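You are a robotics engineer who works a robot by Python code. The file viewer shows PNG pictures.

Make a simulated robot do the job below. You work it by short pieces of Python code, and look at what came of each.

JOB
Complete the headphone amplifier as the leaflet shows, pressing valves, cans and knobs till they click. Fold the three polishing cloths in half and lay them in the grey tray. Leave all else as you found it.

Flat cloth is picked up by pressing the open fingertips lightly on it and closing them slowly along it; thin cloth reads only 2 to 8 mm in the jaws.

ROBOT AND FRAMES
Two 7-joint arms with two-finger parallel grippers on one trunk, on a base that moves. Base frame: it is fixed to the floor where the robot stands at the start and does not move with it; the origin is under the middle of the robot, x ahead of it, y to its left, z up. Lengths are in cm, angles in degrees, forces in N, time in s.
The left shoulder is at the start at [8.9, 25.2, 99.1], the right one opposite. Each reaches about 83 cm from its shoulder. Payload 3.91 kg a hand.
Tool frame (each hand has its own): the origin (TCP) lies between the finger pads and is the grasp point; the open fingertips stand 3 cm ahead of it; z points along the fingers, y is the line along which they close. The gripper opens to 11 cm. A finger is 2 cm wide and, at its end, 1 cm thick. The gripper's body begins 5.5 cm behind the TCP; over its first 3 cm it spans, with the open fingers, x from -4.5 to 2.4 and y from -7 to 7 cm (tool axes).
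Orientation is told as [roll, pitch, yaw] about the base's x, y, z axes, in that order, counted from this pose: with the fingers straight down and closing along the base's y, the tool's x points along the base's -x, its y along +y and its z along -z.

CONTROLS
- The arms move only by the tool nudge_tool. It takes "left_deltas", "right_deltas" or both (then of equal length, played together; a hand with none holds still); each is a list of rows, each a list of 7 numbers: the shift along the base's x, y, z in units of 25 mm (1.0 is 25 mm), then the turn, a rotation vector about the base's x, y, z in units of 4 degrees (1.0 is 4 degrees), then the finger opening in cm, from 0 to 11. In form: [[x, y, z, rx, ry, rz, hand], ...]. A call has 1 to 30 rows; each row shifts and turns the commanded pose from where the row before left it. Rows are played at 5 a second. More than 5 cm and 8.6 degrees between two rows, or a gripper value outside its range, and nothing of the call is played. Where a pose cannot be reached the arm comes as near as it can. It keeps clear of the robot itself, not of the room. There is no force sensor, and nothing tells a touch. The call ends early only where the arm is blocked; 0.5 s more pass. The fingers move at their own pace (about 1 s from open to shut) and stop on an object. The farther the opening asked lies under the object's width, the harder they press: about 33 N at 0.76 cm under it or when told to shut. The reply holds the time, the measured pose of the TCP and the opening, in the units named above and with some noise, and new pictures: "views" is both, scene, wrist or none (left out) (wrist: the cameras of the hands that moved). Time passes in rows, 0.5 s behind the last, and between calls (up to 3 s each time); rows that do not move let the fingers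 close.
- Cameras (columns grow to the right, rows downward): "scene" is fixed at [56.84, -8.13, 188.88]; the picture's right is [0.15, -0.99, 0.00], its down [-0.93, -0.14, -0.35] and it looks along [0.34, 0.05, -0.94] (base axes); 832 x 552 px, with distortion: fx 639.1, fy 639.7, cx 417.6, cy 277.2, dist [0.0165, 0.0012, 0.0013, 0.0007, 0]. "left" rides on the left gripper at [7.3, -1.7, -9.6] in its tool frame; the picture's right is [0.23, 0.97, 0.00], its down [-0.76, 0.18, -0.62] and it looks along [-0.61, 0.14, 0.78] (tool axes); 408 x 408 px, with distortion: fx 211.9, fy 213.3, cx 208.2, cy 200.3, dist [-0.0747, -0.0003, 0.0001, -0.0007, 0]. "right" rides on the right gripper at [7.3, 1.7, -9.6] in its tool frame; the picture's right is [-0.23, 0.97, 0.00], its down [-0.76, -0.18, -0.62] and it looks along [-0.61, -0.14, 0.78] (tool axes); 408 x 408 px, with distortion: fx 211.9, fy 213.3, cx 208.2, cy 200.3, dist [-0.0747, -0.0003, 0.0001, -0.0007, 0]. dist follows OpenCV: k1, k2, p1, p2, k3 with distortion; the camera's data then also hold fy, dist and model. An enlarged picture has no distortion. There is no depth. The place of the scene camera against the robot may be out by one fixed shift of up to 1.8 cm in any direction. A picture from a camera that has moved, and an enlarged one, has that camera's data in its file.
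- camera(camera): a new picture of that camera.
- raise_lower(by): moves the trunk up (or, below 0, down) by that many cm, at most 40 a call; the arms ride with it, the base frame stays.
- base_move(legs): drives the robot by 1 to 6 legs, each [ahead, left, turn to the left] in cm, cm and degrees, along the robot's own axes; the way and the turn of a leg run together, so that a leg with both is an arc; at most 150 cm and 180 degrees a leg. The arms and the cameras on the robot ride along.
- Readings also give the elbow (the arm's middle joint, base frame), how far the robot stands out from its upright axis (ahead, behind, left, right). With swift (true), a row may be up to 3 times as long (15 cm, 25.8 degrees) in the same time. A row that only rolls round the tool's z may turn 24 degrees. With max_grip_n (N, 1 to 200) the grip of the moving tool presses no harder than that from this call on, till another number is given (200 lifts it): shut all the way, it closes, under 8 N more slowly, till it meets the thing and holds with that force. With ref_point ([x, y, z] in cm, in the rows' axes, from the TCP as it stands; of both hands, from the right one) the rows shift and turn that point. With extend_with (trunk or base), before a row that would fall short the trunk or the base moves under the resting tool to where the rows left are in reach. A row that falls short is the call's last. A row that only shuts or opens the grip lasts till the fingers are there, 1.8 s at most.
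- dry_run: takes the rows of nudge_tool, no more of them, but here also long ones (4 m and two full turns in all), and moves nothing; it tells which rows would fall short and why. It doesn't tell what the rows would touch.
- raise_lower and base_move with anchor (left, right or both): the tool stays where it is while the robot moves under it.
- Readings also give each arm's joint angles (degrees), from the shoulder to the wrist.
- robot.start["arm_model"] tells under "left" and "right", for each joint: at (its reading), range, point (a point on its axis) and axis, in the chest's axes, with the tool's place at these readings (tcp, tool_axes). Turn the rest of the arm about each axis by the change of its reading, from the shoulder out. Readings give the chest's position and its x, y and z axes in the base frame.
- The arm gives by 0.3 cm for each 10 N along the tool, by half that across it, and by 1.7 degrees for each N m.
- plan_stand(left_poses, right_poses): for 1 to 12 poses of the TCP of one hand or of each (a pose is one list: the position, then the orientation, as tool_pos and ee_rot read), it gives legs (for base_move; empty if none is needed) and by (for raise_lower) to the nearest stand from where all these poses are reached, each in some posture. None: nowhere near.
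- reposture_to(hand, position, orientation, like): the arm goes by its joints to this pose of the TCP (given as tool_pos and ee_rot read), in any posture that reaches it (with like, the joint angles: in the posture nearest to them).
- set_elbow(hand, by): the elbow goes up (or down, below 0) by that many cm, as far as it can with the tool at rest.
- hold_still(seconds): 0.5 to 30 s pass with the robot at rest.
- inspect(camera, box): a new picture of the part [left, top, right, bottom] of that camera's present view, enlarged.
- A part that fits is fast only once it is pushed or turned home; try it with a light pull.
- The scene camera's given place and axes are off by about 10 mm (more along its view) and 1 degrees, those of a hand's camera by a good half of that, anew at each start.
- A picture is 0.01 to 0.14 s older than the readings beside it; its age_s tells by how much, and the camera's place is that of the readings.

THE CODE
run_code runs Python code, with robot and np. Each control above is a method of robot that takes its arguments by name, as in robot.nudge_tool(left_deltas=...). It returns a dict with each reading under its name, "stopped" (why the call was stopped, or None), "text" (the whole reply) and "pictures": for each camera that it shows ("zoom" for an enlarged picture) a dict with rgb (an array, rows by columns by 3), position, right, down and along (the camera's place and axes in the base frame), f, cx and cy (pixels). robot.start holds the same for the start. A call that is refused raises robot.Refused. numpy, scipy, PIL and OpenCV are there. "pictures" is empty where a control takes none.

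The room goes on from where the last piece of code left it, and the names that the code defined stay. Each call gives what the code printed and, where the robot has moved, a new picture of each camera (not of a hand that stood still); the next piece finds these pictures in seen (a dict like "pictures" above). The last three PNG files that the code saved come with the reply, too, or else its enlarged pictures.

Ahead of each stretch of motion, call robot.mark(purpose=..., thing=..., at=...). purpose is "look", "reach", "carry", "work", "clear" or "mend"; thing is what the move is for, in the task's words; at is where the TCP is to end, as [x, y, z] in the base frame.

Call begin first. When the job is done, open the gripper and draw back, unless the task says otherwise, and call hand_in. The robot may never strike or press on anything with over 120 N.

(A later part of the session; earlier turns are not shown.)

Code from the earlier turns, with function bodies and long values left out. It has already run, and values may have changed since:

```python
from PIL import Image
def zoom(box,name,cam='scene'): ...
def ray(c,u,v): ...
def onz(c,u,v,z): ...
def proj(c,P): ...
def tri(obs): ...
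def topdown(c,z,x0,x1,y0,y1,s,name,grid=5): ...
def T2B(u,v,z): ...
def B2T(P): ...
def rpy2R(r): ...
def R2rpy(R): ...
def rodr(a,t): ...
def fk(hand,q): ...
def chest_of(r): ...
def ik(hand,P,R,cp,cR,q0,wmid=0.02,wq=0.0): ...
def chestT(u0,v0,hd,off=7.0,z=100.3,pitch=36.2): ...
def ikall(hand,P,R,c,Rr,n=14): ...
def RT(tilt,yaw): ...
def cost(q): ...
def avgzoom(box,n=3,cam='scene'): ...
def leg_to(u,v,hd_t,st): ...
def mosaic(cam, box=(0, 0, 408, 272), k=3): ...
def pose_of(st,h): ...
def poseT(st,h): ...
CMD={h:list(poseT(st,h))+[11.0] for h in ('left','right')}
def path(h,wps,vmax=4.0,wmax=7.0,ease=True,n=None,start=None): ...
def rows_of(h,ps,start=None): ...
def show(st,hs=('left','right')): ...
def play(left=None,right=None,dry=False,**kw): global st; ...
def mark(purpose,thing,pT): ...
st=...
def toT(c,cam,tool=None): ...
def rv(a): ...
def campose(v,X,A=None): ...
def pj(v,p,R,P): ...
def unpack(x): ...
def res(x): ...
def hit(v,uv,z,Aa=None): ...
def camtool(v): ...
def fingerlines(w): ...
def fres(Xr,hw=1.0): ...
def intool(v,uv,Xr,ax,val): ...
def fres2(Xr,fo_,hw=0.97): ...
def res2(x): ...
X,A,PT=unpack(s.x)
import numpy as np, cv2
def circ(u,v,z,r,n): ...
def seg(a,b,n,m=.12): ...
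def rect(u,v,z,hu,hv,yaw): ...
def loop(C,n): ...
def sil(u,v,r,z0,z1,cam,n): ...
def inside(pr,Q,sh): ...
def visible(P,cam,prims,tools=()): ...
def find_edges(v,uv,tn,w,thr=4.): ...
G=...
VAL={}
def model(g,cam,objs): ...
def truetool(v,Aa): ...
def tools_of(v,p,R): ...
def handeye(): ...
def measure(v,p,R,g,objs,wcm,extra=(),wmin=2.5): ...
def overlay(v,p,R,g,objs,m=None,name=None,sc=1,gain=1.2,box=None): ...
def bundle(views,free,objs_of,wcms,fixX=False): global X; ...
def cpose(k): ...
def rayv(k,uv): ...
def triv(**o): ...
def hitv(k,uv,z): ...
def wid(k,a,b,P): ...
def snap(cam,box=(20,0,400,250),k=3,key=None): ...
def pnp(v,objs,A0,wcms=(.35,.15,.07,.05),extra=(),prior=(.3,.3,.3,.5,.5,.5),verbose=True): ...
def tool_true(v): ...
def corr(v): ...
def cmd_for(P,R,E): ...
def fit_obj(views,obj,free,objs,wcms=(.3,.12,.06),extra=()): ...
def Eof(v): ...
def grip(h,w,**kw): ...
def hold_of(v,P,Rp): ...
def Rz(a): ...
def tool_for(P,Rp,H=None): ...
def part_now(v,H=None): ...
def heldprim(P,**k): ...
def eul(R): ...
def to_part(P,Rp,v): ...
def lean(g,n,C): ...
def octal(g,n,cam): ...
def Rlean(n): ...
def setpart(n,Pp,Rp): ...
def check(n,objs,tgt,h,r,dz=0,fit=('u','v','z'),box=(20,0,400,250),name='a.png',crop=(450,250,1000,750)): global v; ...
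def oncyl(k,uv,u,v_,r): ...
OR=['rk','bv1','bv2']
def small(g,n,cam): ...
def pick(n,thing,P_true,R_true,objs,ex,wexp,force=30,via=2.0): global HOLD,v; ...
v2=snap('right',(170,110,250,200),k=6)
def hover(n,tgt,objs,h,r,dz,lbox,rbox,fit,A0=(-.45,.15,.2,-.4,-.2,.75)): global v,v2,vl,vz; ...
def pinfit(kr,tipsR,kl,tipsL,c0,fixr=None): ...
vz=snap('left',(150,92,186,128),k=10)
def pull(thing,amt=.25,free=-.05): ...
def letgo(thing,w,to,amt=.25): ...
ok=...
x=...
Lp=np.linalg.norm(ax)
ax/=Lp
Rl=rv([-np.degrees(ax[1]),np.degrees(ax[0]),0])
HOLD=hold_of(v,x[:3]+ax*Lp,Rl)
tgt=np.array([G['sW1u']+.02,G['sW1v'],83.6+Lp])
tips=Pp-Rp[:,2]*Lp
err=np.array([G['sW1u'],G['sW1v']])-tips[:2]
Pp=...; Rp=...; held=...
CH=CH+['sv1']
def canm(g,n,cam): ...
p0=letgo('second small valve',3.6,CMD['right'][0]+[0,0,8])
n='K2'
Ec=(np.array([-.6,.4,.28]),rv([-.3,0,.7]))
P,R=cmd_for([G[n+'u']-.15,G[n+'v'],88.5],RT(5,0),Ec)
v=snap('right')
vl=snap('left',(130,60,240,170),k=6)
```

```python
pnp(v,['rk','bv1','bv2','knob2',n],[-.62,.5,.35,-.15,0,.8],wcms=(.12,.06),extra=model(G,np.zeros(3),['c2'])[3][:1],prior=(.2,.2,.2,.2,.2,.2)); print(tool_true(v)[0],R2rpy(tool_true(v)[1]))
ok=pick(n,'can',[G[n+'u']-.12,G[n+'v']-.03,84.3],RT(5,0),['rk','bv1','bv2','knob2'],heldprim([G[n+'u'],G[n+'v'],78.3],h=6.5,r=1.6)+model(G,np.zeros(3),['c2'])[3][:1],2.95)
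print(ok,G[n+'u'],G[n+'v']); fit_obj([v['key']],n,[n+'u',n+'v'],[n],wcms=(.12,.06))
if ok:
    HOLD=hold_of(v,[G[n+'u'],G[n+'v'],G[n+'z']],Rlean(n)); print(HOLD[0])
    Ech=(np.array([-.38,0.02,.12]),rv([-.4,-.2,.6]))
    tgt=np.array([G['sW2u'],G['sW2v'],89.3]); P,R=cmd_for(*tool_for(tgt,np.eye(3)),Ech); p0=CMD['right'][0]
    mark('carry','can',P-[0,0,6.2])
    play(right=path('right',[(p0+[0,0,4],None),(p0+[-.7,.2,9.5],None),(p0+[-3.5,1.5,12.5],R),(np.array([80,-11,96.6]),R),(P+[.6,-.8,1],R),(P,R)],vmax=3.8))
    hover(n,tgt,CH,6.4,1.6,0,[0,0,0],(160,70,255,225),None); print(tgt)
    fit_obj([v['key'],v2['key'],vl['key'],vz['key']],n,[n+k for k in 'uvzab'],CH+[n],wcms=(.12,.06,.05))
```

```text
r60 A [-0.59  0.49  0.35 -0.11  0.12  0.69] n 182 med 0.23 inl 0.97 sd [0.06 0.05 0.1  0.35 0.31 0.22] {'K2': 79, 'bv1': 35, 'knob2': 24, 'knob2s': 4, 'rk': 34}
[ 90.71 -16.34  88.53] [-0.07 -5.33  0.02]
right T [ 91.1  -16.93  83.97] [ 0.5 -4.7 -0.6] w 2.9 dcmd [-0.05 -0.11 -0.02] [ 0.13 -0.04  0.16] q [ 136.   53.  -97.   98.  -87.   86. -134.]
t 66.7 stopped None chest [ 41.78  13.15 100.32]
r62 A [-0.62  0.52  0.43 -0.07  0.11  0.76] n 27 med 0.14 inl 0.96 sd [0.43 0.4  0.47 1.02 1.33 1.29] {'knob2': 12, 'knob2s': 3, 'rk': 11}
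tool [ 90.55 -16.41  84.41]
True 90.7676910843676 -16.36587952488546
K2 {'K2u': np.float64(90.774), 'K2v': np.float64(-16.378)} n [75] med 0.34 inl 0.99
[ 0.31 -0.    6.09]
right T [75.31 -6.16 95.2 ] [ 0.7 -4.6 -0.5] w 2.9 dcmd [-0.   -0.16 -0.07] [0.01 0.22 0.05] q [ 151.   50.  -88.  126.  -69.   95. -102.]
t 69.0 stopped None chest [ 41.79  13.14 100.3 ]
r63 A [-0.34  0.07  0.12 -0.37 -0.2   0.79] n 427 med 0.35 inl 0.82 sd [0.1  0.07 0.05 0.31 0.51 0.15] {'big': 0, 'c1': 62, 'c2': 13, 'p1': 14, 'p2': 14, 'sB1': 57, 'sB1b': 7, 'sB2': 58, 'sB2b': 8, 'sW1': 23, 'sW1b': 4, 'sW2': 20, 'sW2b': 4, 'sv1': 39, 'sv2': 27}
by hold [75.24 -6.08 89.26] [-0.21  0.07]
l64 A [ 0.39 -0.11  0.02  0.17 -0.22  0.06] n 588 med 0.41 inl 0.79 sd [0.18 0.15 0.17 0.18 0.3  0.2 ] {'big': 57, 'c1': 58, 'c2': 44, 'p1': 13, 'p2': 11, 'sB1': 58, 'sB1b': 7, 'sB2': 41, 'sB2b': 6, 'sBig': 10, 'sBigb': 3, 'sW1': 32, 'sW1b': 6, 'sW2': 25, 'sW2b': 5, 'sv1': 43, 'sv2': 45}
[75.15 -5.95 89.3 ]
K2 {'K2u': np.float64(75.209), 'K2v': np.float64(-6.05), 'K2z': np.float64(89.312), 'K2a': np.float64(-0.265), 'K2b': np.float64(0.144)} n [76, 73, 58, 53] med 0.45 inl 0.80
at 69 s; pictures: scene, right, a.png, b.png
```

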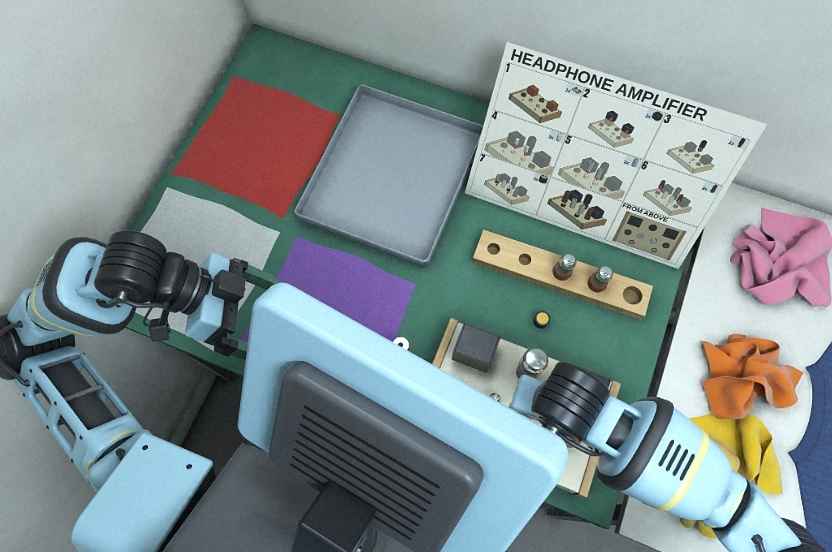

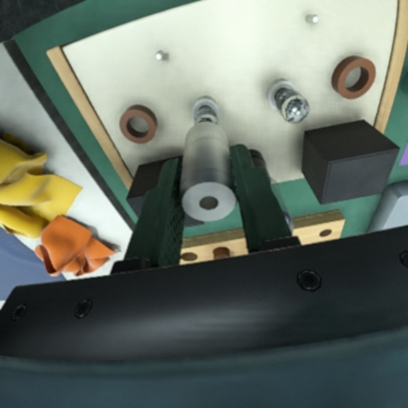

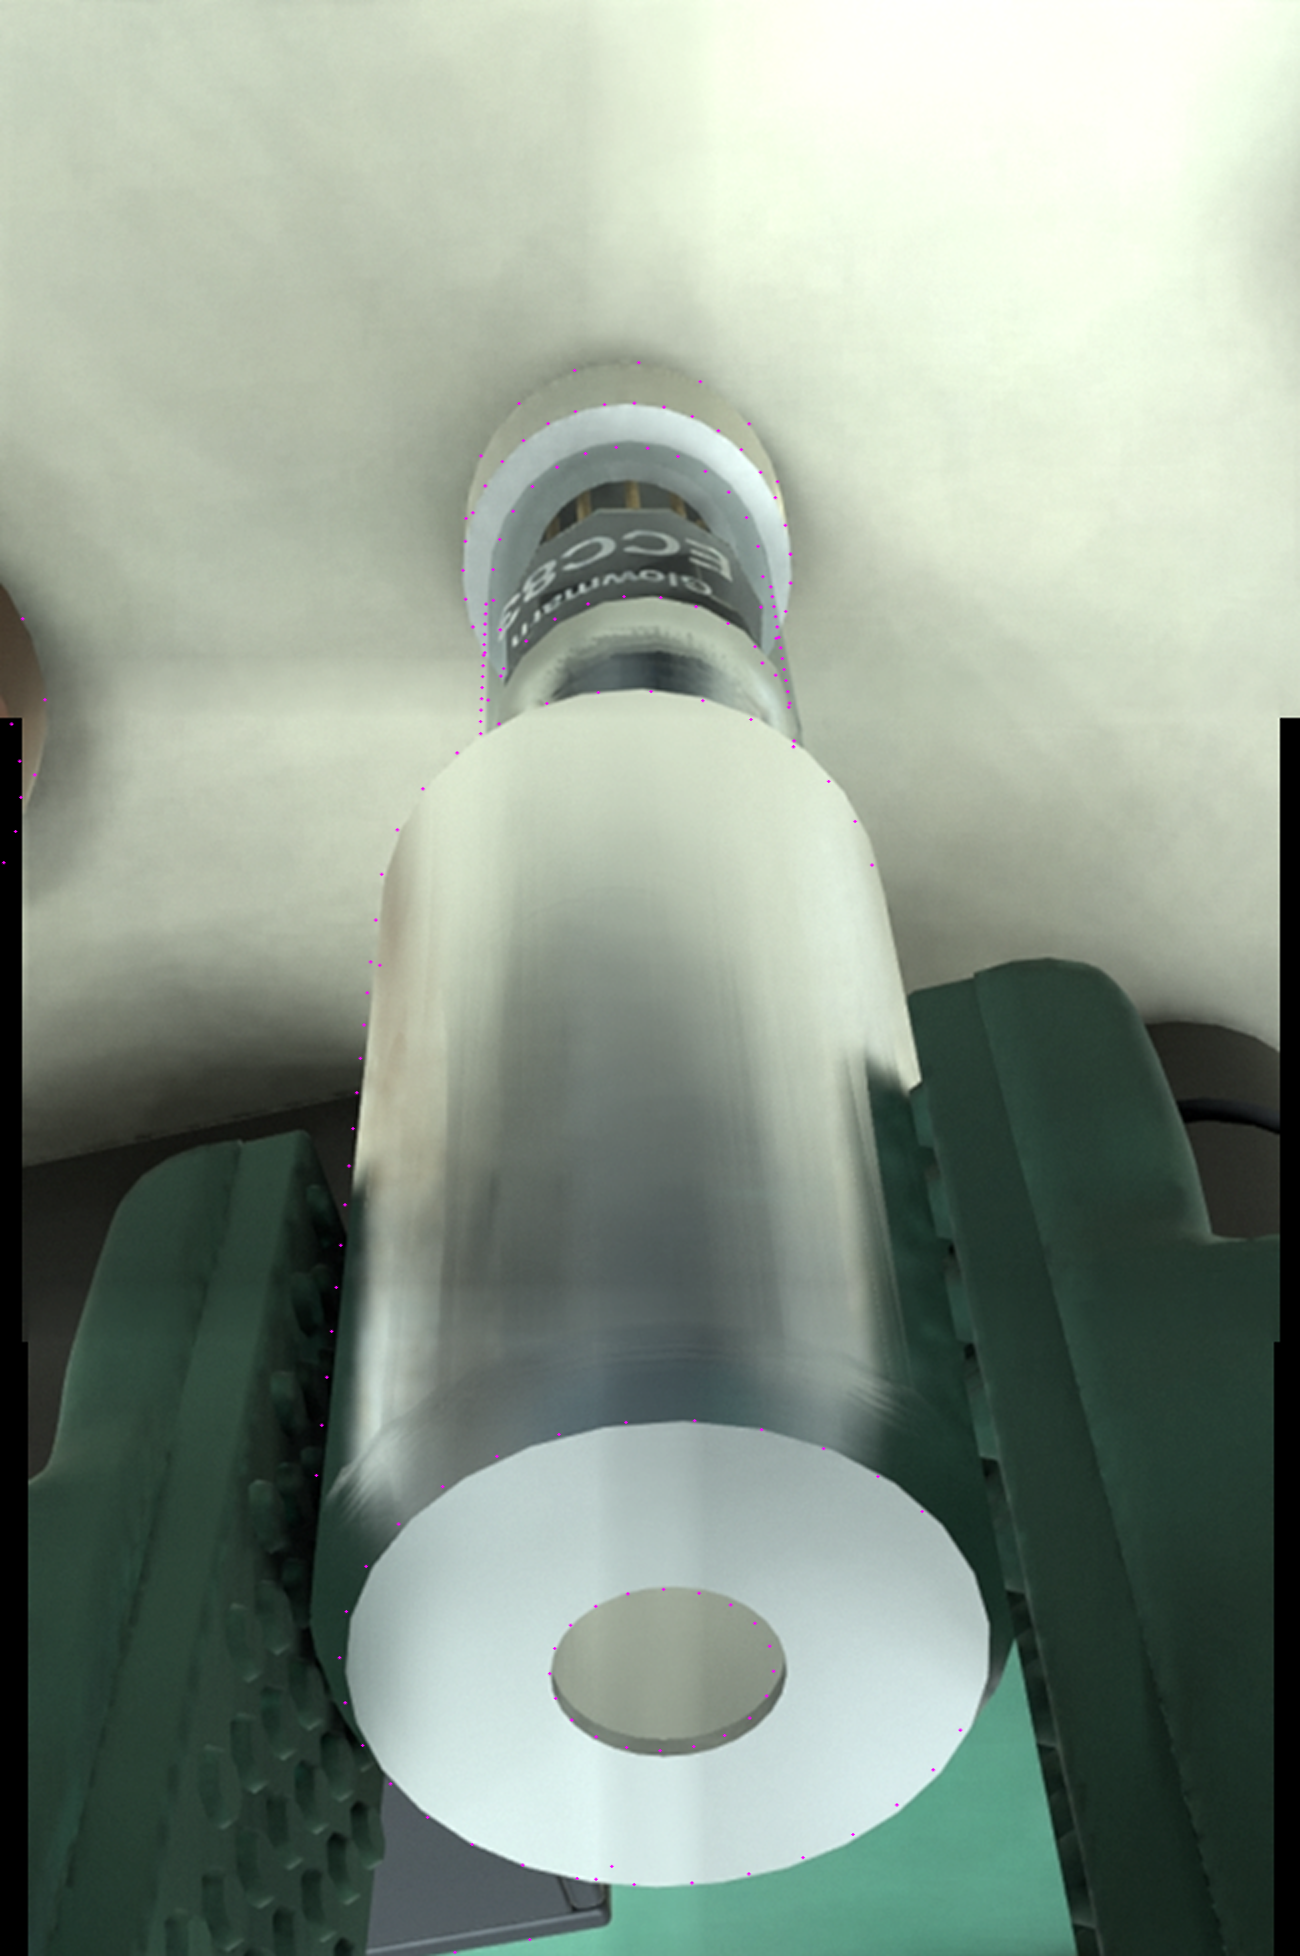

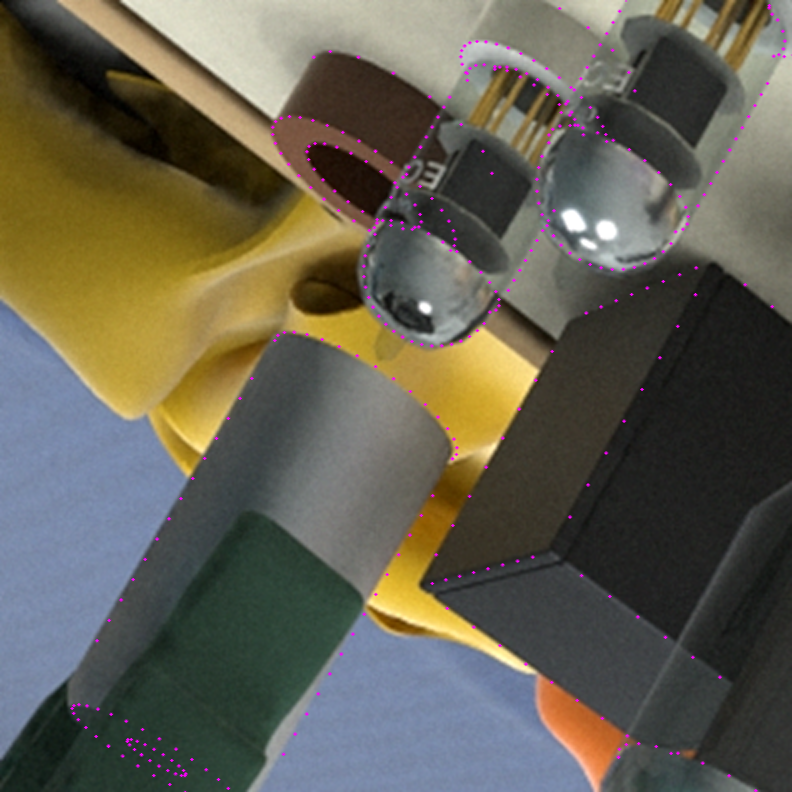

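```python
HOLD=hold_of(v,[G[n+'u'],G[n+'v'],G[n+'z']],Rlean(n)); print(HOLD[0])
tgt=np.array([G['sW2u'],G['sW2v']+.01,84.4]); P,R=to_part(tgt,np.eye(3),v)
mark('work','can',P-[0,0,1.3])
play(right=path('right',[(P+[0,0,3.9],R),(P,R)],vmax=1.3))
Pp,Rp=check(n,CH,tgt,6.4,1.6,0,fit=('u','v','z'),crop=(520,300,920,780),name='c.png')
err=np.array([G['sW2u']-G[n+'u'],G['sW2v']-G[n+'v']]); print(err)
if abs(G[n+'z']-84.4)<.15 and np.linalg.norm(err)<.15:
    P=P+[err[0],err[1],83.45-G[n+'z']]; play(right=path('right',[(P+[0,0,.55],R),(P,R)],vmax=.45,ease=False))
    Pp,Rp=check(n,CH,tgt-[0,0,1],6.4,1.6,0,fit=('u','v','z'),crop=(520,300,920,780))
```

```text
[0.34 0.03 6.03]
right T [75.3  -5.99 90.27] [ 0.6 -4.7 -0.5] w 2.9 dcmd [ 0.03 -0.09 -0.09] [-0.24 -0.14  0.04] q [ 147.   51.  -92.  130.  -76.   91. -100.]
t 70.4 stopped None chest [ 41.81  13.16 100.23]
r67 A [-0.38  0.12  0.22 -0.36 -0.08  0.78] n 316 med 0.26 inl 0.84 sd [0.06 0.04 0.04 0.23 0.52 0.13] {'c1': 27, 'c2': 14, 'p1': 13, 'p2': 14, 'sB1': 60, 'sB1b': 7, 'sB2': 56, 'sB2b': 7, 'sW1': 24, 'sW1b': 4, 'sW2b': 1, 'sv1': 40}
part by hold [75.2  -5.87 84.47] lean [-0.16  0.21]
K2 {'K2u': np.float64(75.21), 'K2v': np.float64(-5.875), 'K2z': np.float64(84.458)} n [68] med 0.28 inl 0.96
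[-0.06 -0.08]
right T [75.25 -6.05 89.31] [ 0.6 -4.7 -0.5] w 2.9 dcmd [ 0.04 -0.06 -0.04] [-0.24 -0.14  0.04] q [ 146.   51.  -93.  131.  -77.   90. -100.]
t 71.4 stopped None chest [ 41.81  13.16 100.23]
r68 A [-0.37  0.11  0.25 -0.33 -0.1   0.79] n 288 med 0.30 inl 0.86 sd [0.05 0.04 0.03 0.23 0.52 0.14] {'c1': 22, 'c2': 13, 'p1': 10, 'p2': 14, 'sB1': 49, 'sB1b': 7, 'sB2': 57, 'sB2b': 7, 'sW1': 24, 'sW1b': 3, 'sv1': 42}
part by hold [75.13 -5.93 83.51] lean [-0.17  0.21]
K2 {'K2u': np.float64(75.147), 'K2v': np.float64(-5.93), 'K2z': np.float64(83.498)} n [70] med 0.31 inl 0.97
at 71 s; pictures: scene, right, c.png, a.png
```

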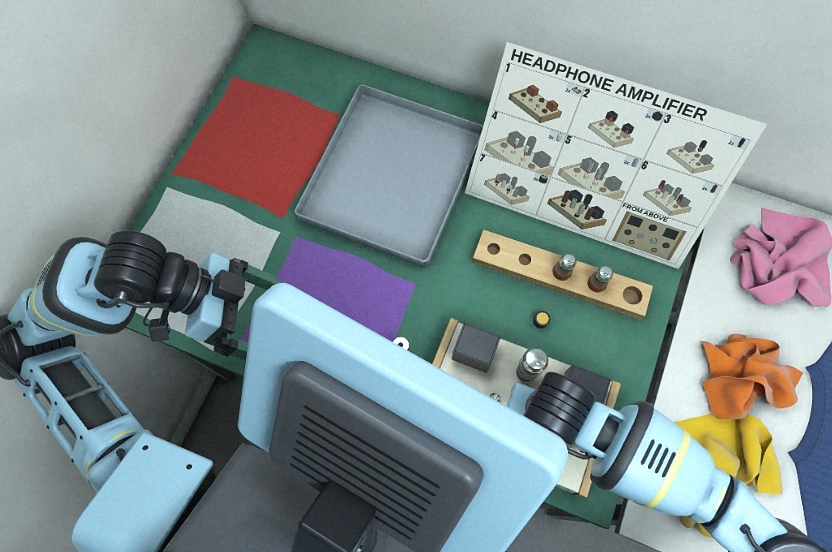

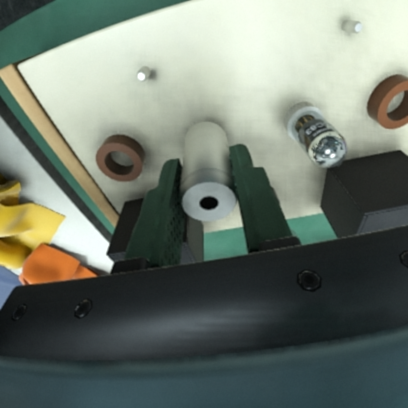

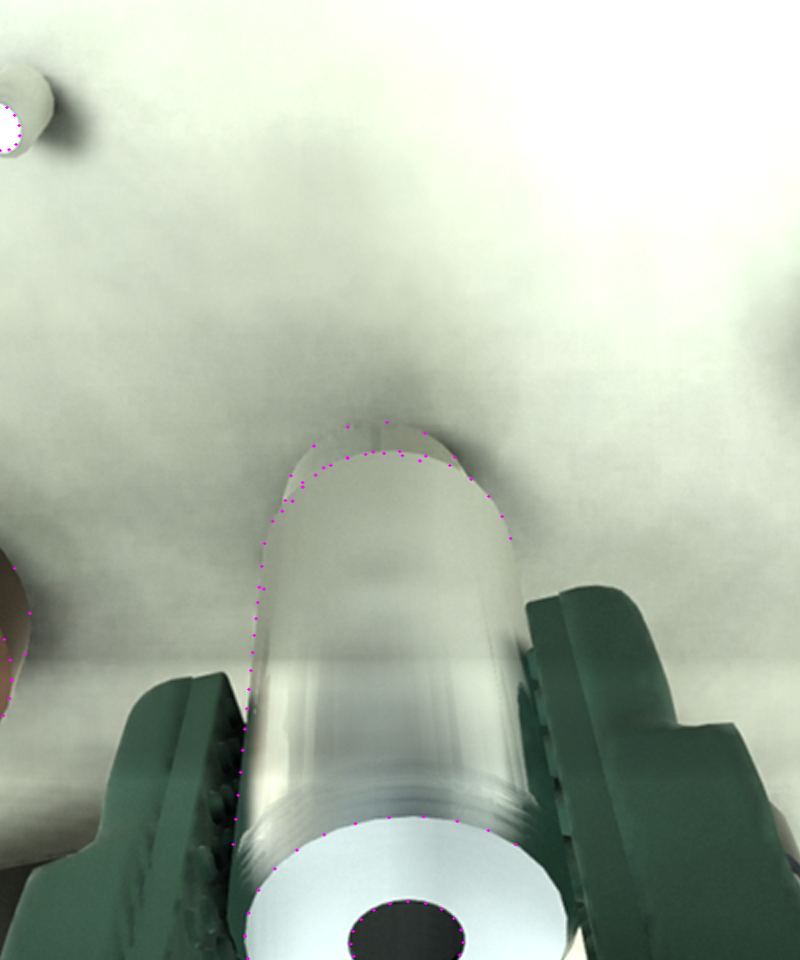

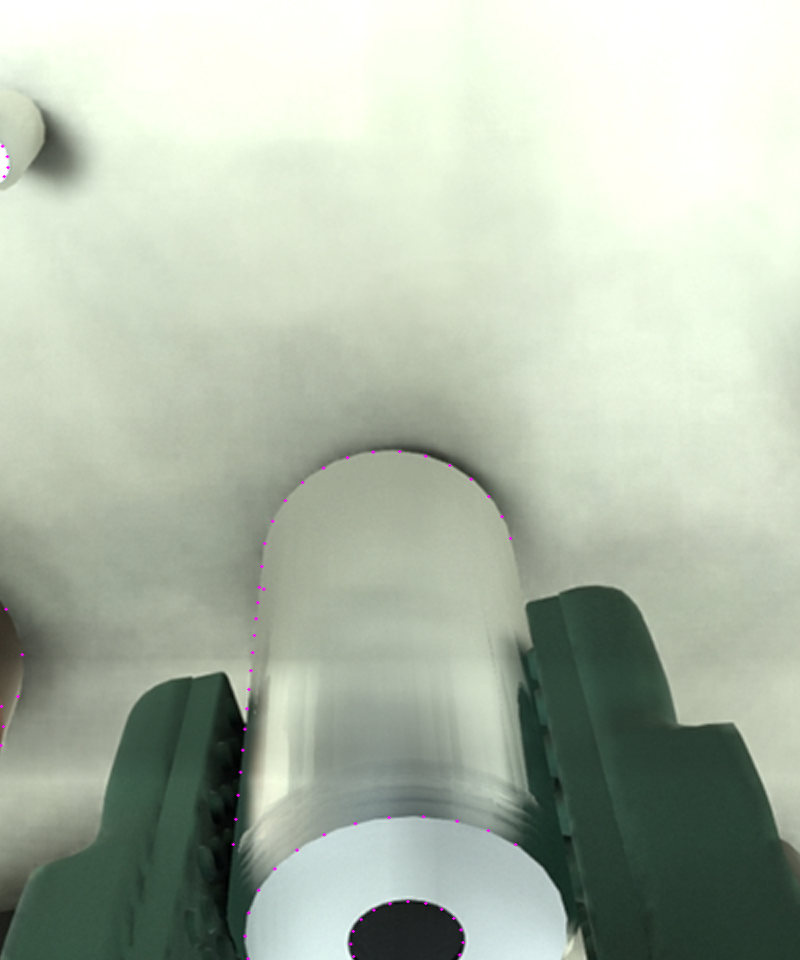

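```python
P,R,_=CMD['right']; P=P+[0,-.01,-1.4]
mark('work','can',P+[0,0,.95])
play(right=path('right',[(P,R)],vmax=.47,ease=False))
Pp,Rp=check(n,CH,tgt-[0,0,1.3],6.4,1.6,0,fit=('u','v','z'),crop=(520,300,920,780))
held=G[n+'z']<83.15 and pull('can'); print(held)
```

```text
right T [75.27 -6.09 88.87] [ 0.7 -4.8 -0.6] w 2.9 dcmd [ 0.06 -0.1   0.92] [-0.14 -0.24 -0.05] q [ 145.   51.  -93.  131.  -78.   90. -100.]
t 72.2 stopped None chest [ 41.7   13.18 100.25]
r69 A [-0.37  0.11  0.25 -0.31 -0.05  0.8 ] n 284 med 0.31 inl 0.85 sd [0.05 0.04 0.03 0.23 0.51 0.14] {'c1': 20, 'c2': 13, 'p1': 9, 'p2': 14, 'sB1': 43, 'sB1b': 7, 'sB2': 57, 'sB2b': 8, 'sW1': 24, 'sW1b': 4, 'sv1': 42}
part by hold [75.16 -5.95 83.08] lean [-0.24  0.13]
K2 {'K2u': np.float64(75.161), 'K2v': np.float64(-5.954), 'K2z': np.float64(83.081)} n [76] med 0.42 inl 0.99
right T [75.21 -6.11 89.12] [ 0.7 -4.8 -0.5] w 2.9 dcmd [ 0.   -0.11 -0.05] [-0.14 -0.24  0.05] q [ 146.   51.  -94.  131.  -78.   89. -100.]
t 73.1 stopped None chest [ 41.8   13.15 100.35]
rose by 0.25
False
at 73 s; pictures: scene, a.png
```

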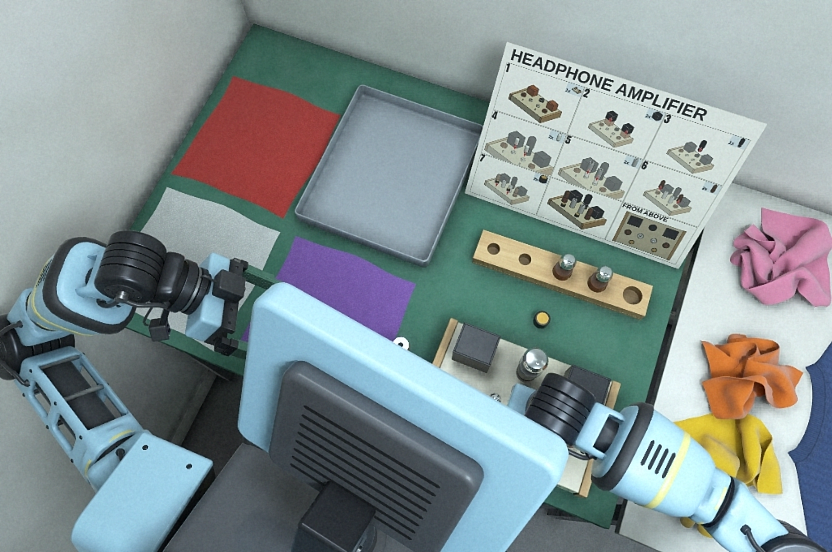

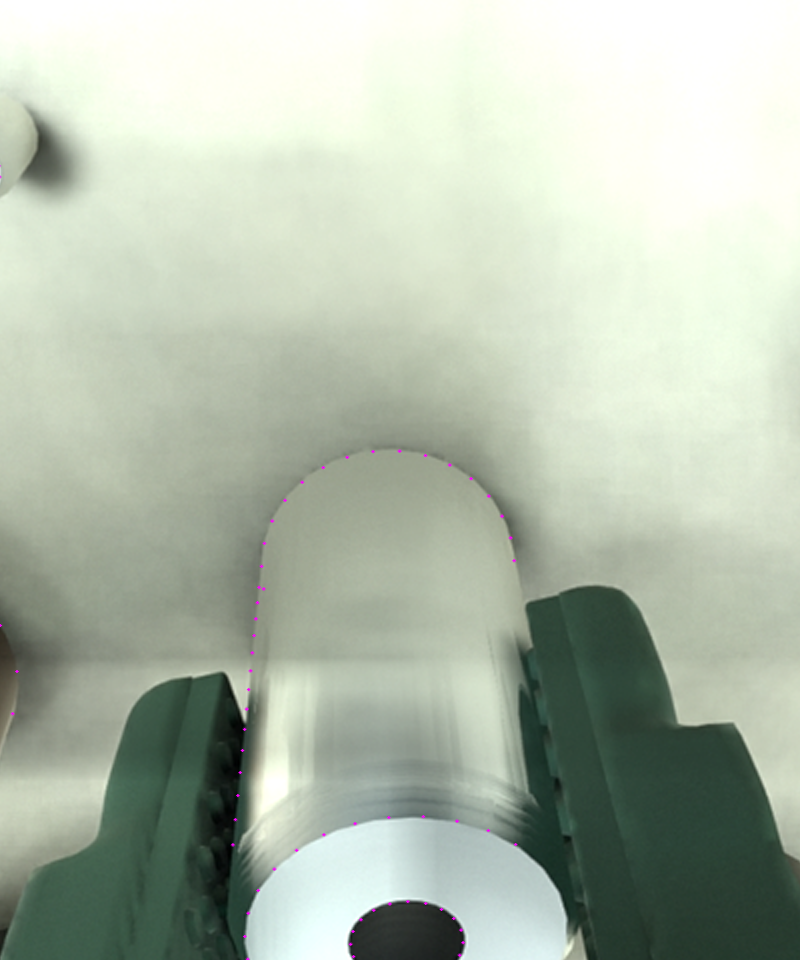

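```python
Pp,Rp=check(n,CH,tgt-[0,0,1.1],6.4,1.6,0,fit=('u','v','z'),crop=(520,300,920,780),name='c.png')
zc0=G[n+'z']; P0,R,_=CMD['right']; P0=P0+[G['sW2u']-G[n+'u'],G['sW2v']-G[n+'v'],83.08-zc0]   # command that just seats it
mark('mend','can',P0)
play(right=path('right',[(P0+[0,0,2.0],R)],vmax=.9,ease=False)+path('right',[(P0+[0,0,.05],R)],start=[P0+[0,0,2.0],R,0],vmax=.5,ease=False))
Pp,Rp=check(n,CH,tgt-[0,0,1.1],6.4,1.6,0,fit=('u','v','z'),crop=(520,300,920,780))
```

```text
r70 A [-0.34  0.12  0.19 -0.29 -0.04  0.77] n 285 med 0.26 inl 0.86 sd [0.05 0.04 0.03 0.23 0.52 0.14] {'c1': 20, 'c2': 13, 'p1': 9, 'p2': 14, 'sB1': 46, 'sB1b': 7, 'sB2': 57, 'sB2b': 7, 'sW1': 24, 'sW1b': 5, 'sv1': 42}
part by hold [75.12 -5.96 83.28] lean [-0.22  0.07]
K2 {'K2u': np.float64(75.108), 'K2v': np.float64(-5.963), 'K2z': np.float64(83.296)} n [73] med 0.42 inl 0.89
right T [75.26 -6.1  88.98] [ 0.6 -4.6 -0.5] w 2.9 dcmd [ 0.01 -0.11 -0.02] [-0.24 -0.04  0.04] q [ 145.   51.  -93.  131.  -78.   90. -100.]
t 74.5 stopped None chest [ 41.78  13.15 100.36]
r71 A [-0.37  0.12  0.23 -0.33 -0.06  0.79] n 283 med 0.29 inl 0.87 sd [0.05 0.04 0.03 0.23 0.5  0.14] {'c1': 22, 'c2': 12, 'p1': 10, 'p2': 14, 'sB1': 44, 'sB1b': 7, 'sB2': 57, 'sB2b': 7, 'sW1': 25, 'sW1b': 3, 'sv1': 44}
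part by hold [75.14 -5.95 83.18] lean [-0.09  0.21]
K2 {'K2u': np.float64(75.13), 'K2v': np.float64(-5.954), 'K2z': np.float64(83.197)} n [76] med 0.47 inl 0.89
at 75 s; pictures: scene, c.png, a.png
```

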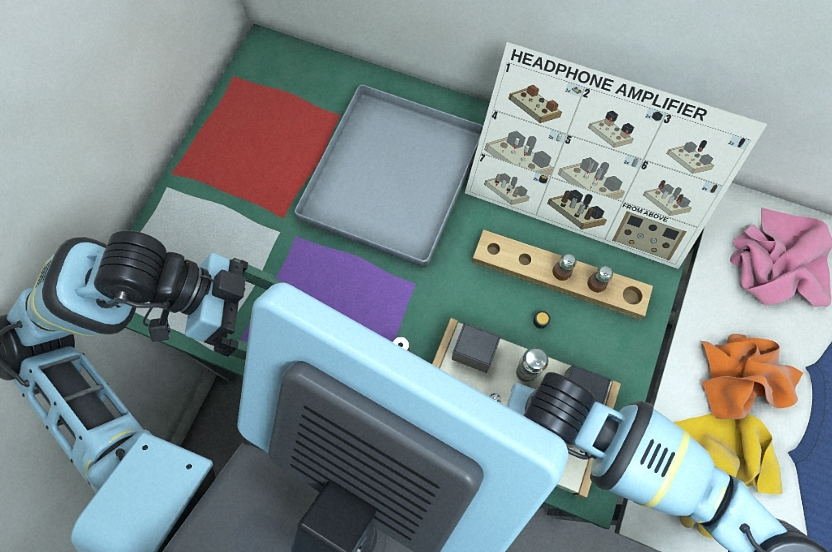

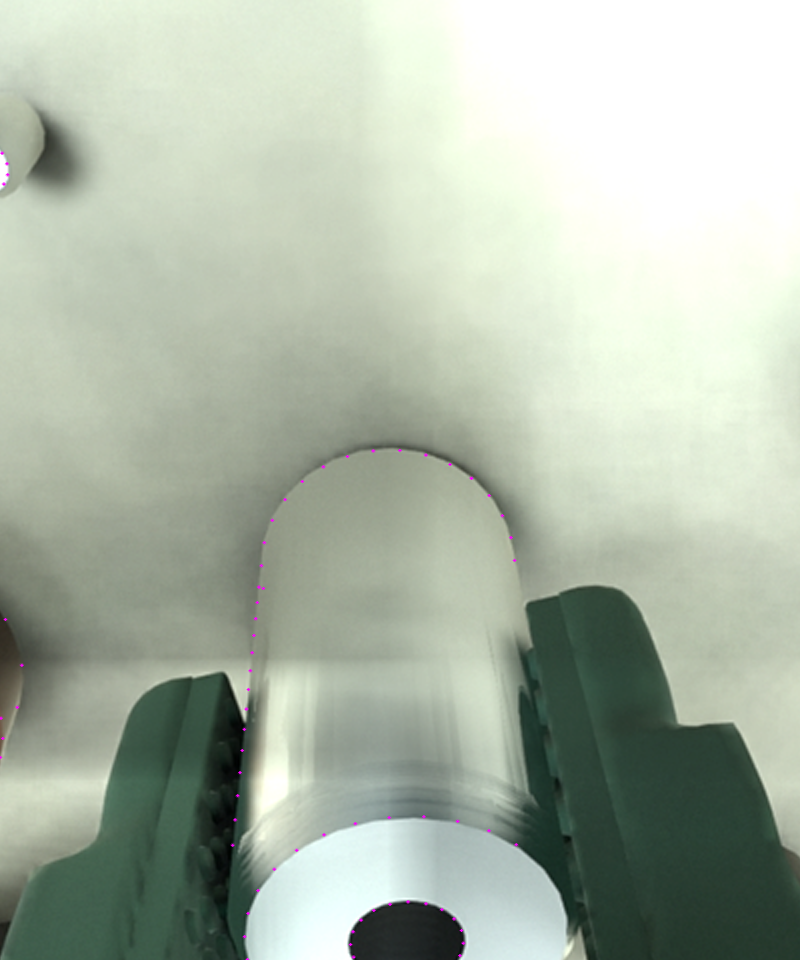

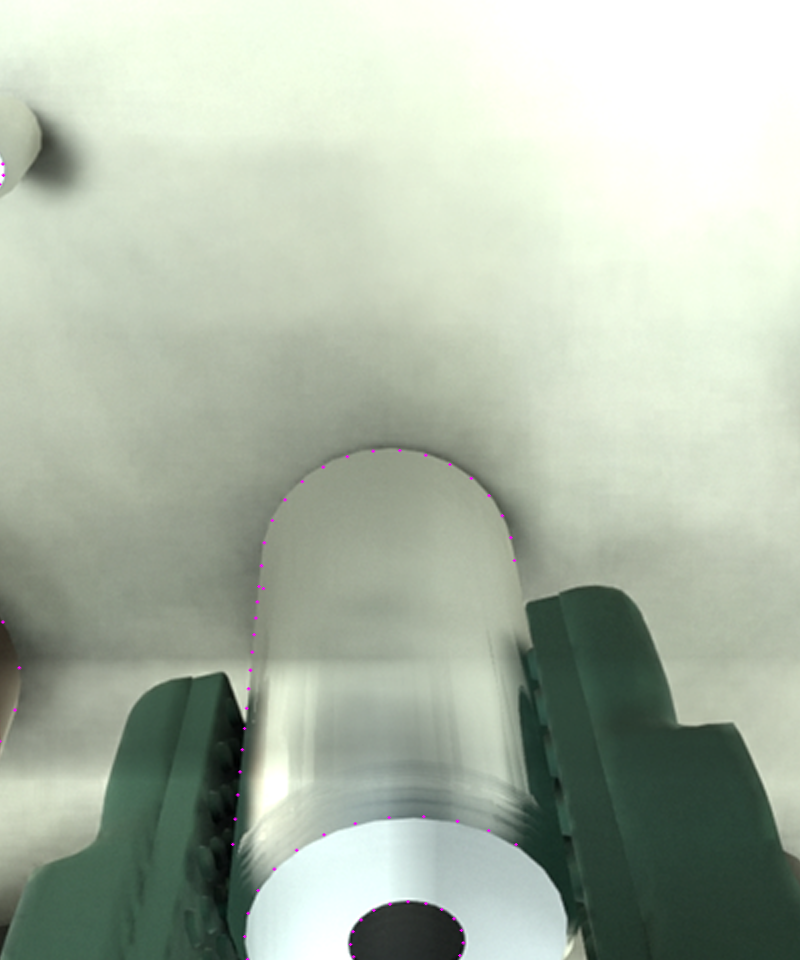

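```python
mark('work','can',P0)
play(right=path('right',[(P0-[0,0,1.15],R)],vmax=.4,ease=False)); z1=poseT(st,'right')[0][2]
Pp,Rp=check(n,CH,tgt-[0,0,1.3],6.4,1.6,0,fit=('u','v','z'),crop=(520,300,920,780),name='c.png')
mark('work','can, light pull',P0)
play(right=path('right',[(P0-[0,0,.2],R),(P0+[0,0,.1],R)],vmax=.45,ease=False)); print('rose',poseT(st,'right')[0][2]-z1)
Pp,Rp=check(n,CH,tgt-[0,0,1.3],6.4,1.6,0,fit=('u','v','z'),crop=(520,300,920,780))
```

```text
right T [75.27 -6.09 88.85] [ 0.7 -5.  -0.6] w 2.9 dcmd [ 0.02 -0.11  1.05] [-0.14 -0.44 -0.05] q [ 145.   51.  -93.  131.  -79.   89. -100.]
t 75.5 stopped None chest [ 41.67  13.18 100.38]
r72 A [-0.36  0.11  0.26 -0.32 -0.06  0.8 ] n 284 med 0.28 inl 0.85 sd [0.04 0.04 0.03 0.23 0.48 0.14] {'c1': 20, 'c2': 13, 'p1': 10, 'p2': 14, 'sB1': 43, 'sB1b': 6, 'sB2': 57, 'sB2b': 7, 'sW1': 25, 'sW1b': 3, 'sv1': 42}
part by hold [75.19 -5.95 83.08] lean [-0.46  0.1 ]
K2 {'K2u': np.float64(75.161), 'K2v': np.float64(-5.945), 'K2z': np.float64(83.115)} n [75] med 0.50 inl 0.81
right T [75.3  -6.01 89.06] [ 0.6 -4.8 -0.6] w 2.9 dcmd [ 0.05 -0.03  0.01] [-0.24 -0.24 -0.06] q [146.  51. -94. 131. -78.  89. -99.]
t 76.6 stopped None chest [ 41.78  13.17 100.38]
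rose 0.21000000000000796
r73 A [-0.36  0.09  0.18 -0.24 -0.14  0.8 ] n 283 med 0.28 inl 0.86 sd [0.05 0.04 0.03 0.23 0.52 0.14] {'c1': 20, 'c2': 13, 'p1': 9, 'p2': 14, 'sB1': 46, 'sB1b': 7, 'sB2': 57, 'sB2b': 7, 'sW1': 24, 'sW1b': 3, 'sv1': 44}
part by hold [75.18 -5.89 83.21] lean [-0.36  0.11]
K2 {'K2u': np.float64(75.137), 'K2v': np.float64(-5.886), 'K2z': np.float64(83.269)} n [75] med 0.56 inl 0.73
at 77 s; pictures: scene, c.png, a.png
```

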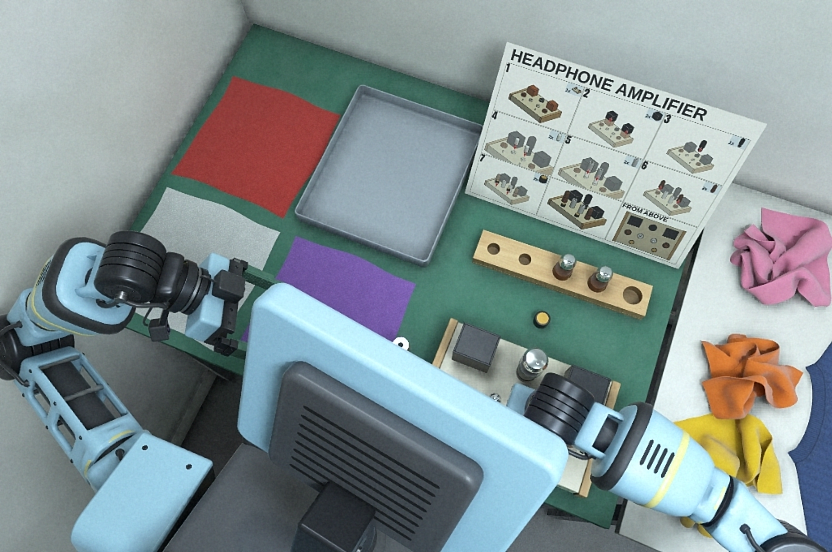

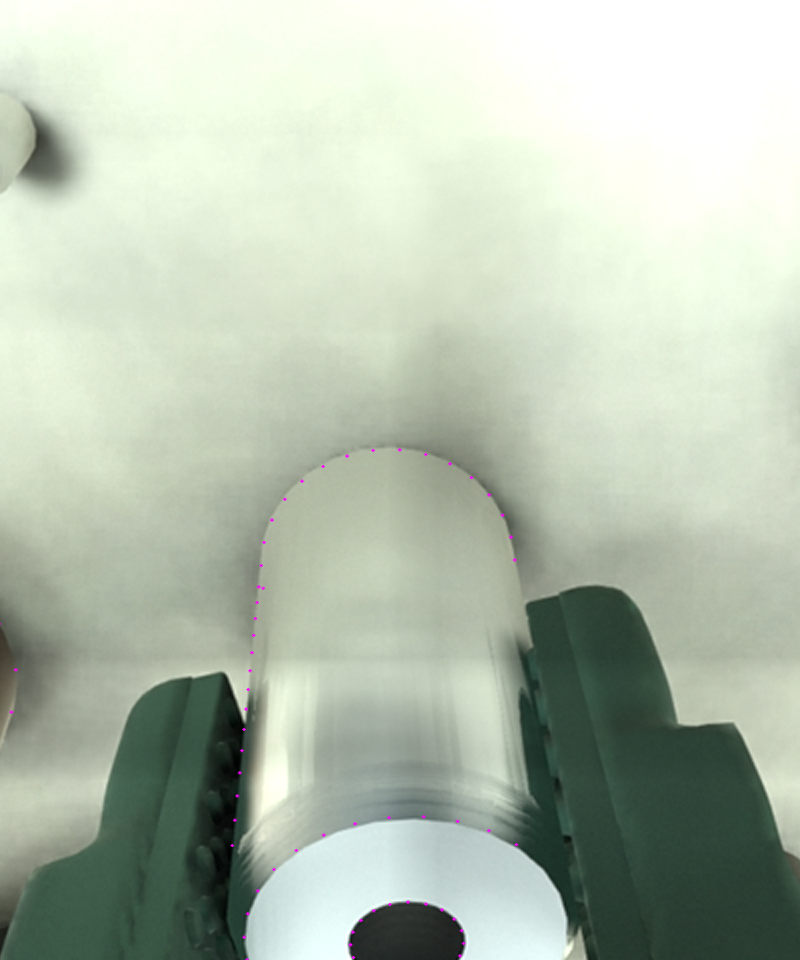

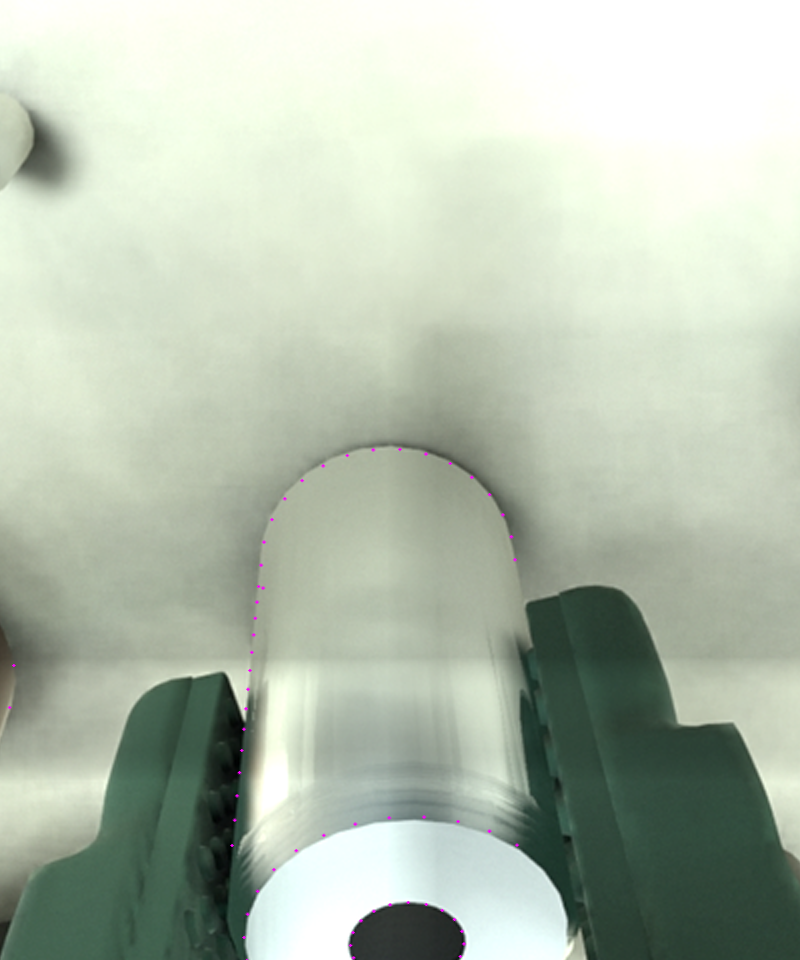

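```python
mark('mend','can',P0+[0,0,6.3])
play(right=path('right',[(P0+[0,-.03,6.3],R)],vmax=1.6))
tgt=np.array([G['sW2u'],G['sW2v'],89.3])
hover(n,tgt,CH,6.4,1.6,0,[0,0,-2],(160,70,255,225),[n+k for k in 'uvzab'])
fit_obj([v['key'],v2['key'],vl['key'],vz['key']],'sv2',['sv2u','sv2v','sv2z'],CH+[n],wcms=(.12,.06,.05))
z5=robot.inspect(camera='scene',box=[555,150,645,205])['pictures']['zoom']; Image.fromarray(z5['rgb']).save('c.png')
```

```text
right T [75.26 -6.03 95.2 ] [ 0.8 -4.6 -0.5] w 2.9 dcmd [ 0.01 -0.02 -0.05] [-0.04 -0.04  0.06] q [ 152.   50.  -89.  126.  -69.   95. -102.]
t 77.9 stopped None chest [ 41.8   13.16 100.24]
r74 A [-0.35  0.06  0.11 -0.34 -0.19  0.77] n 428 med 0.34 inl 0.83 sd [0.1  0.07 0.05 0.3  0.5  0.15] {'c1': 64, 'c2': 13, 'p1': 14, 'p2': 14, 'sB1': 57, 'sB1b': 7, 'sB2': 57, 'sB2b': 8, 'sW1': 23, 'sW1b': 4, 'sW2': 20, 'sW2b': 4, 'sv1': 42, 'sv2': 29}
by hold [75.15 -5.95 89.29] [-0.25  0.09]
l75 A [ 0.39 -0.12  0.01  0.17 -0.23  0.05] n 587 med 0.42 inl 0.79 sd [0.18 0.15 0.17 0.18 0.3  0.2 ] {'big': 56, 'c1': 60, 'c2': 42, 'p1': 13, 'p2': 11, 'sB1': 58, 'sB1b': 7, 'sB2': 41, 'sB2b': 5, 'sBig': 10, 'sBigb': 3, 'sW1': 32, 'sW1b': 6, 'sW2': 25, 'sW2b': 5, 'sv1': 45, 'sv2': 43}
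K2 {'K2u': np.float64(75.089), 'K2v': np.float64(-5.954), 'K2z': np.float64(89.3), 'K2a': np.float64(0.428), 'K2b': np.float64(0.101)} n [73, 73, 58, 41] med 0.42 inl 0.81
sv2 {'sv2u': np.float64(75.106), 'sv2v': np.float64(-5.923), 'sv2z': np.float64(87.015)} n [54, 53, 72, 70] med 0.65 inl 0.67
at 78 s; pictures: scene, right, a.png, b.png, c.png
```

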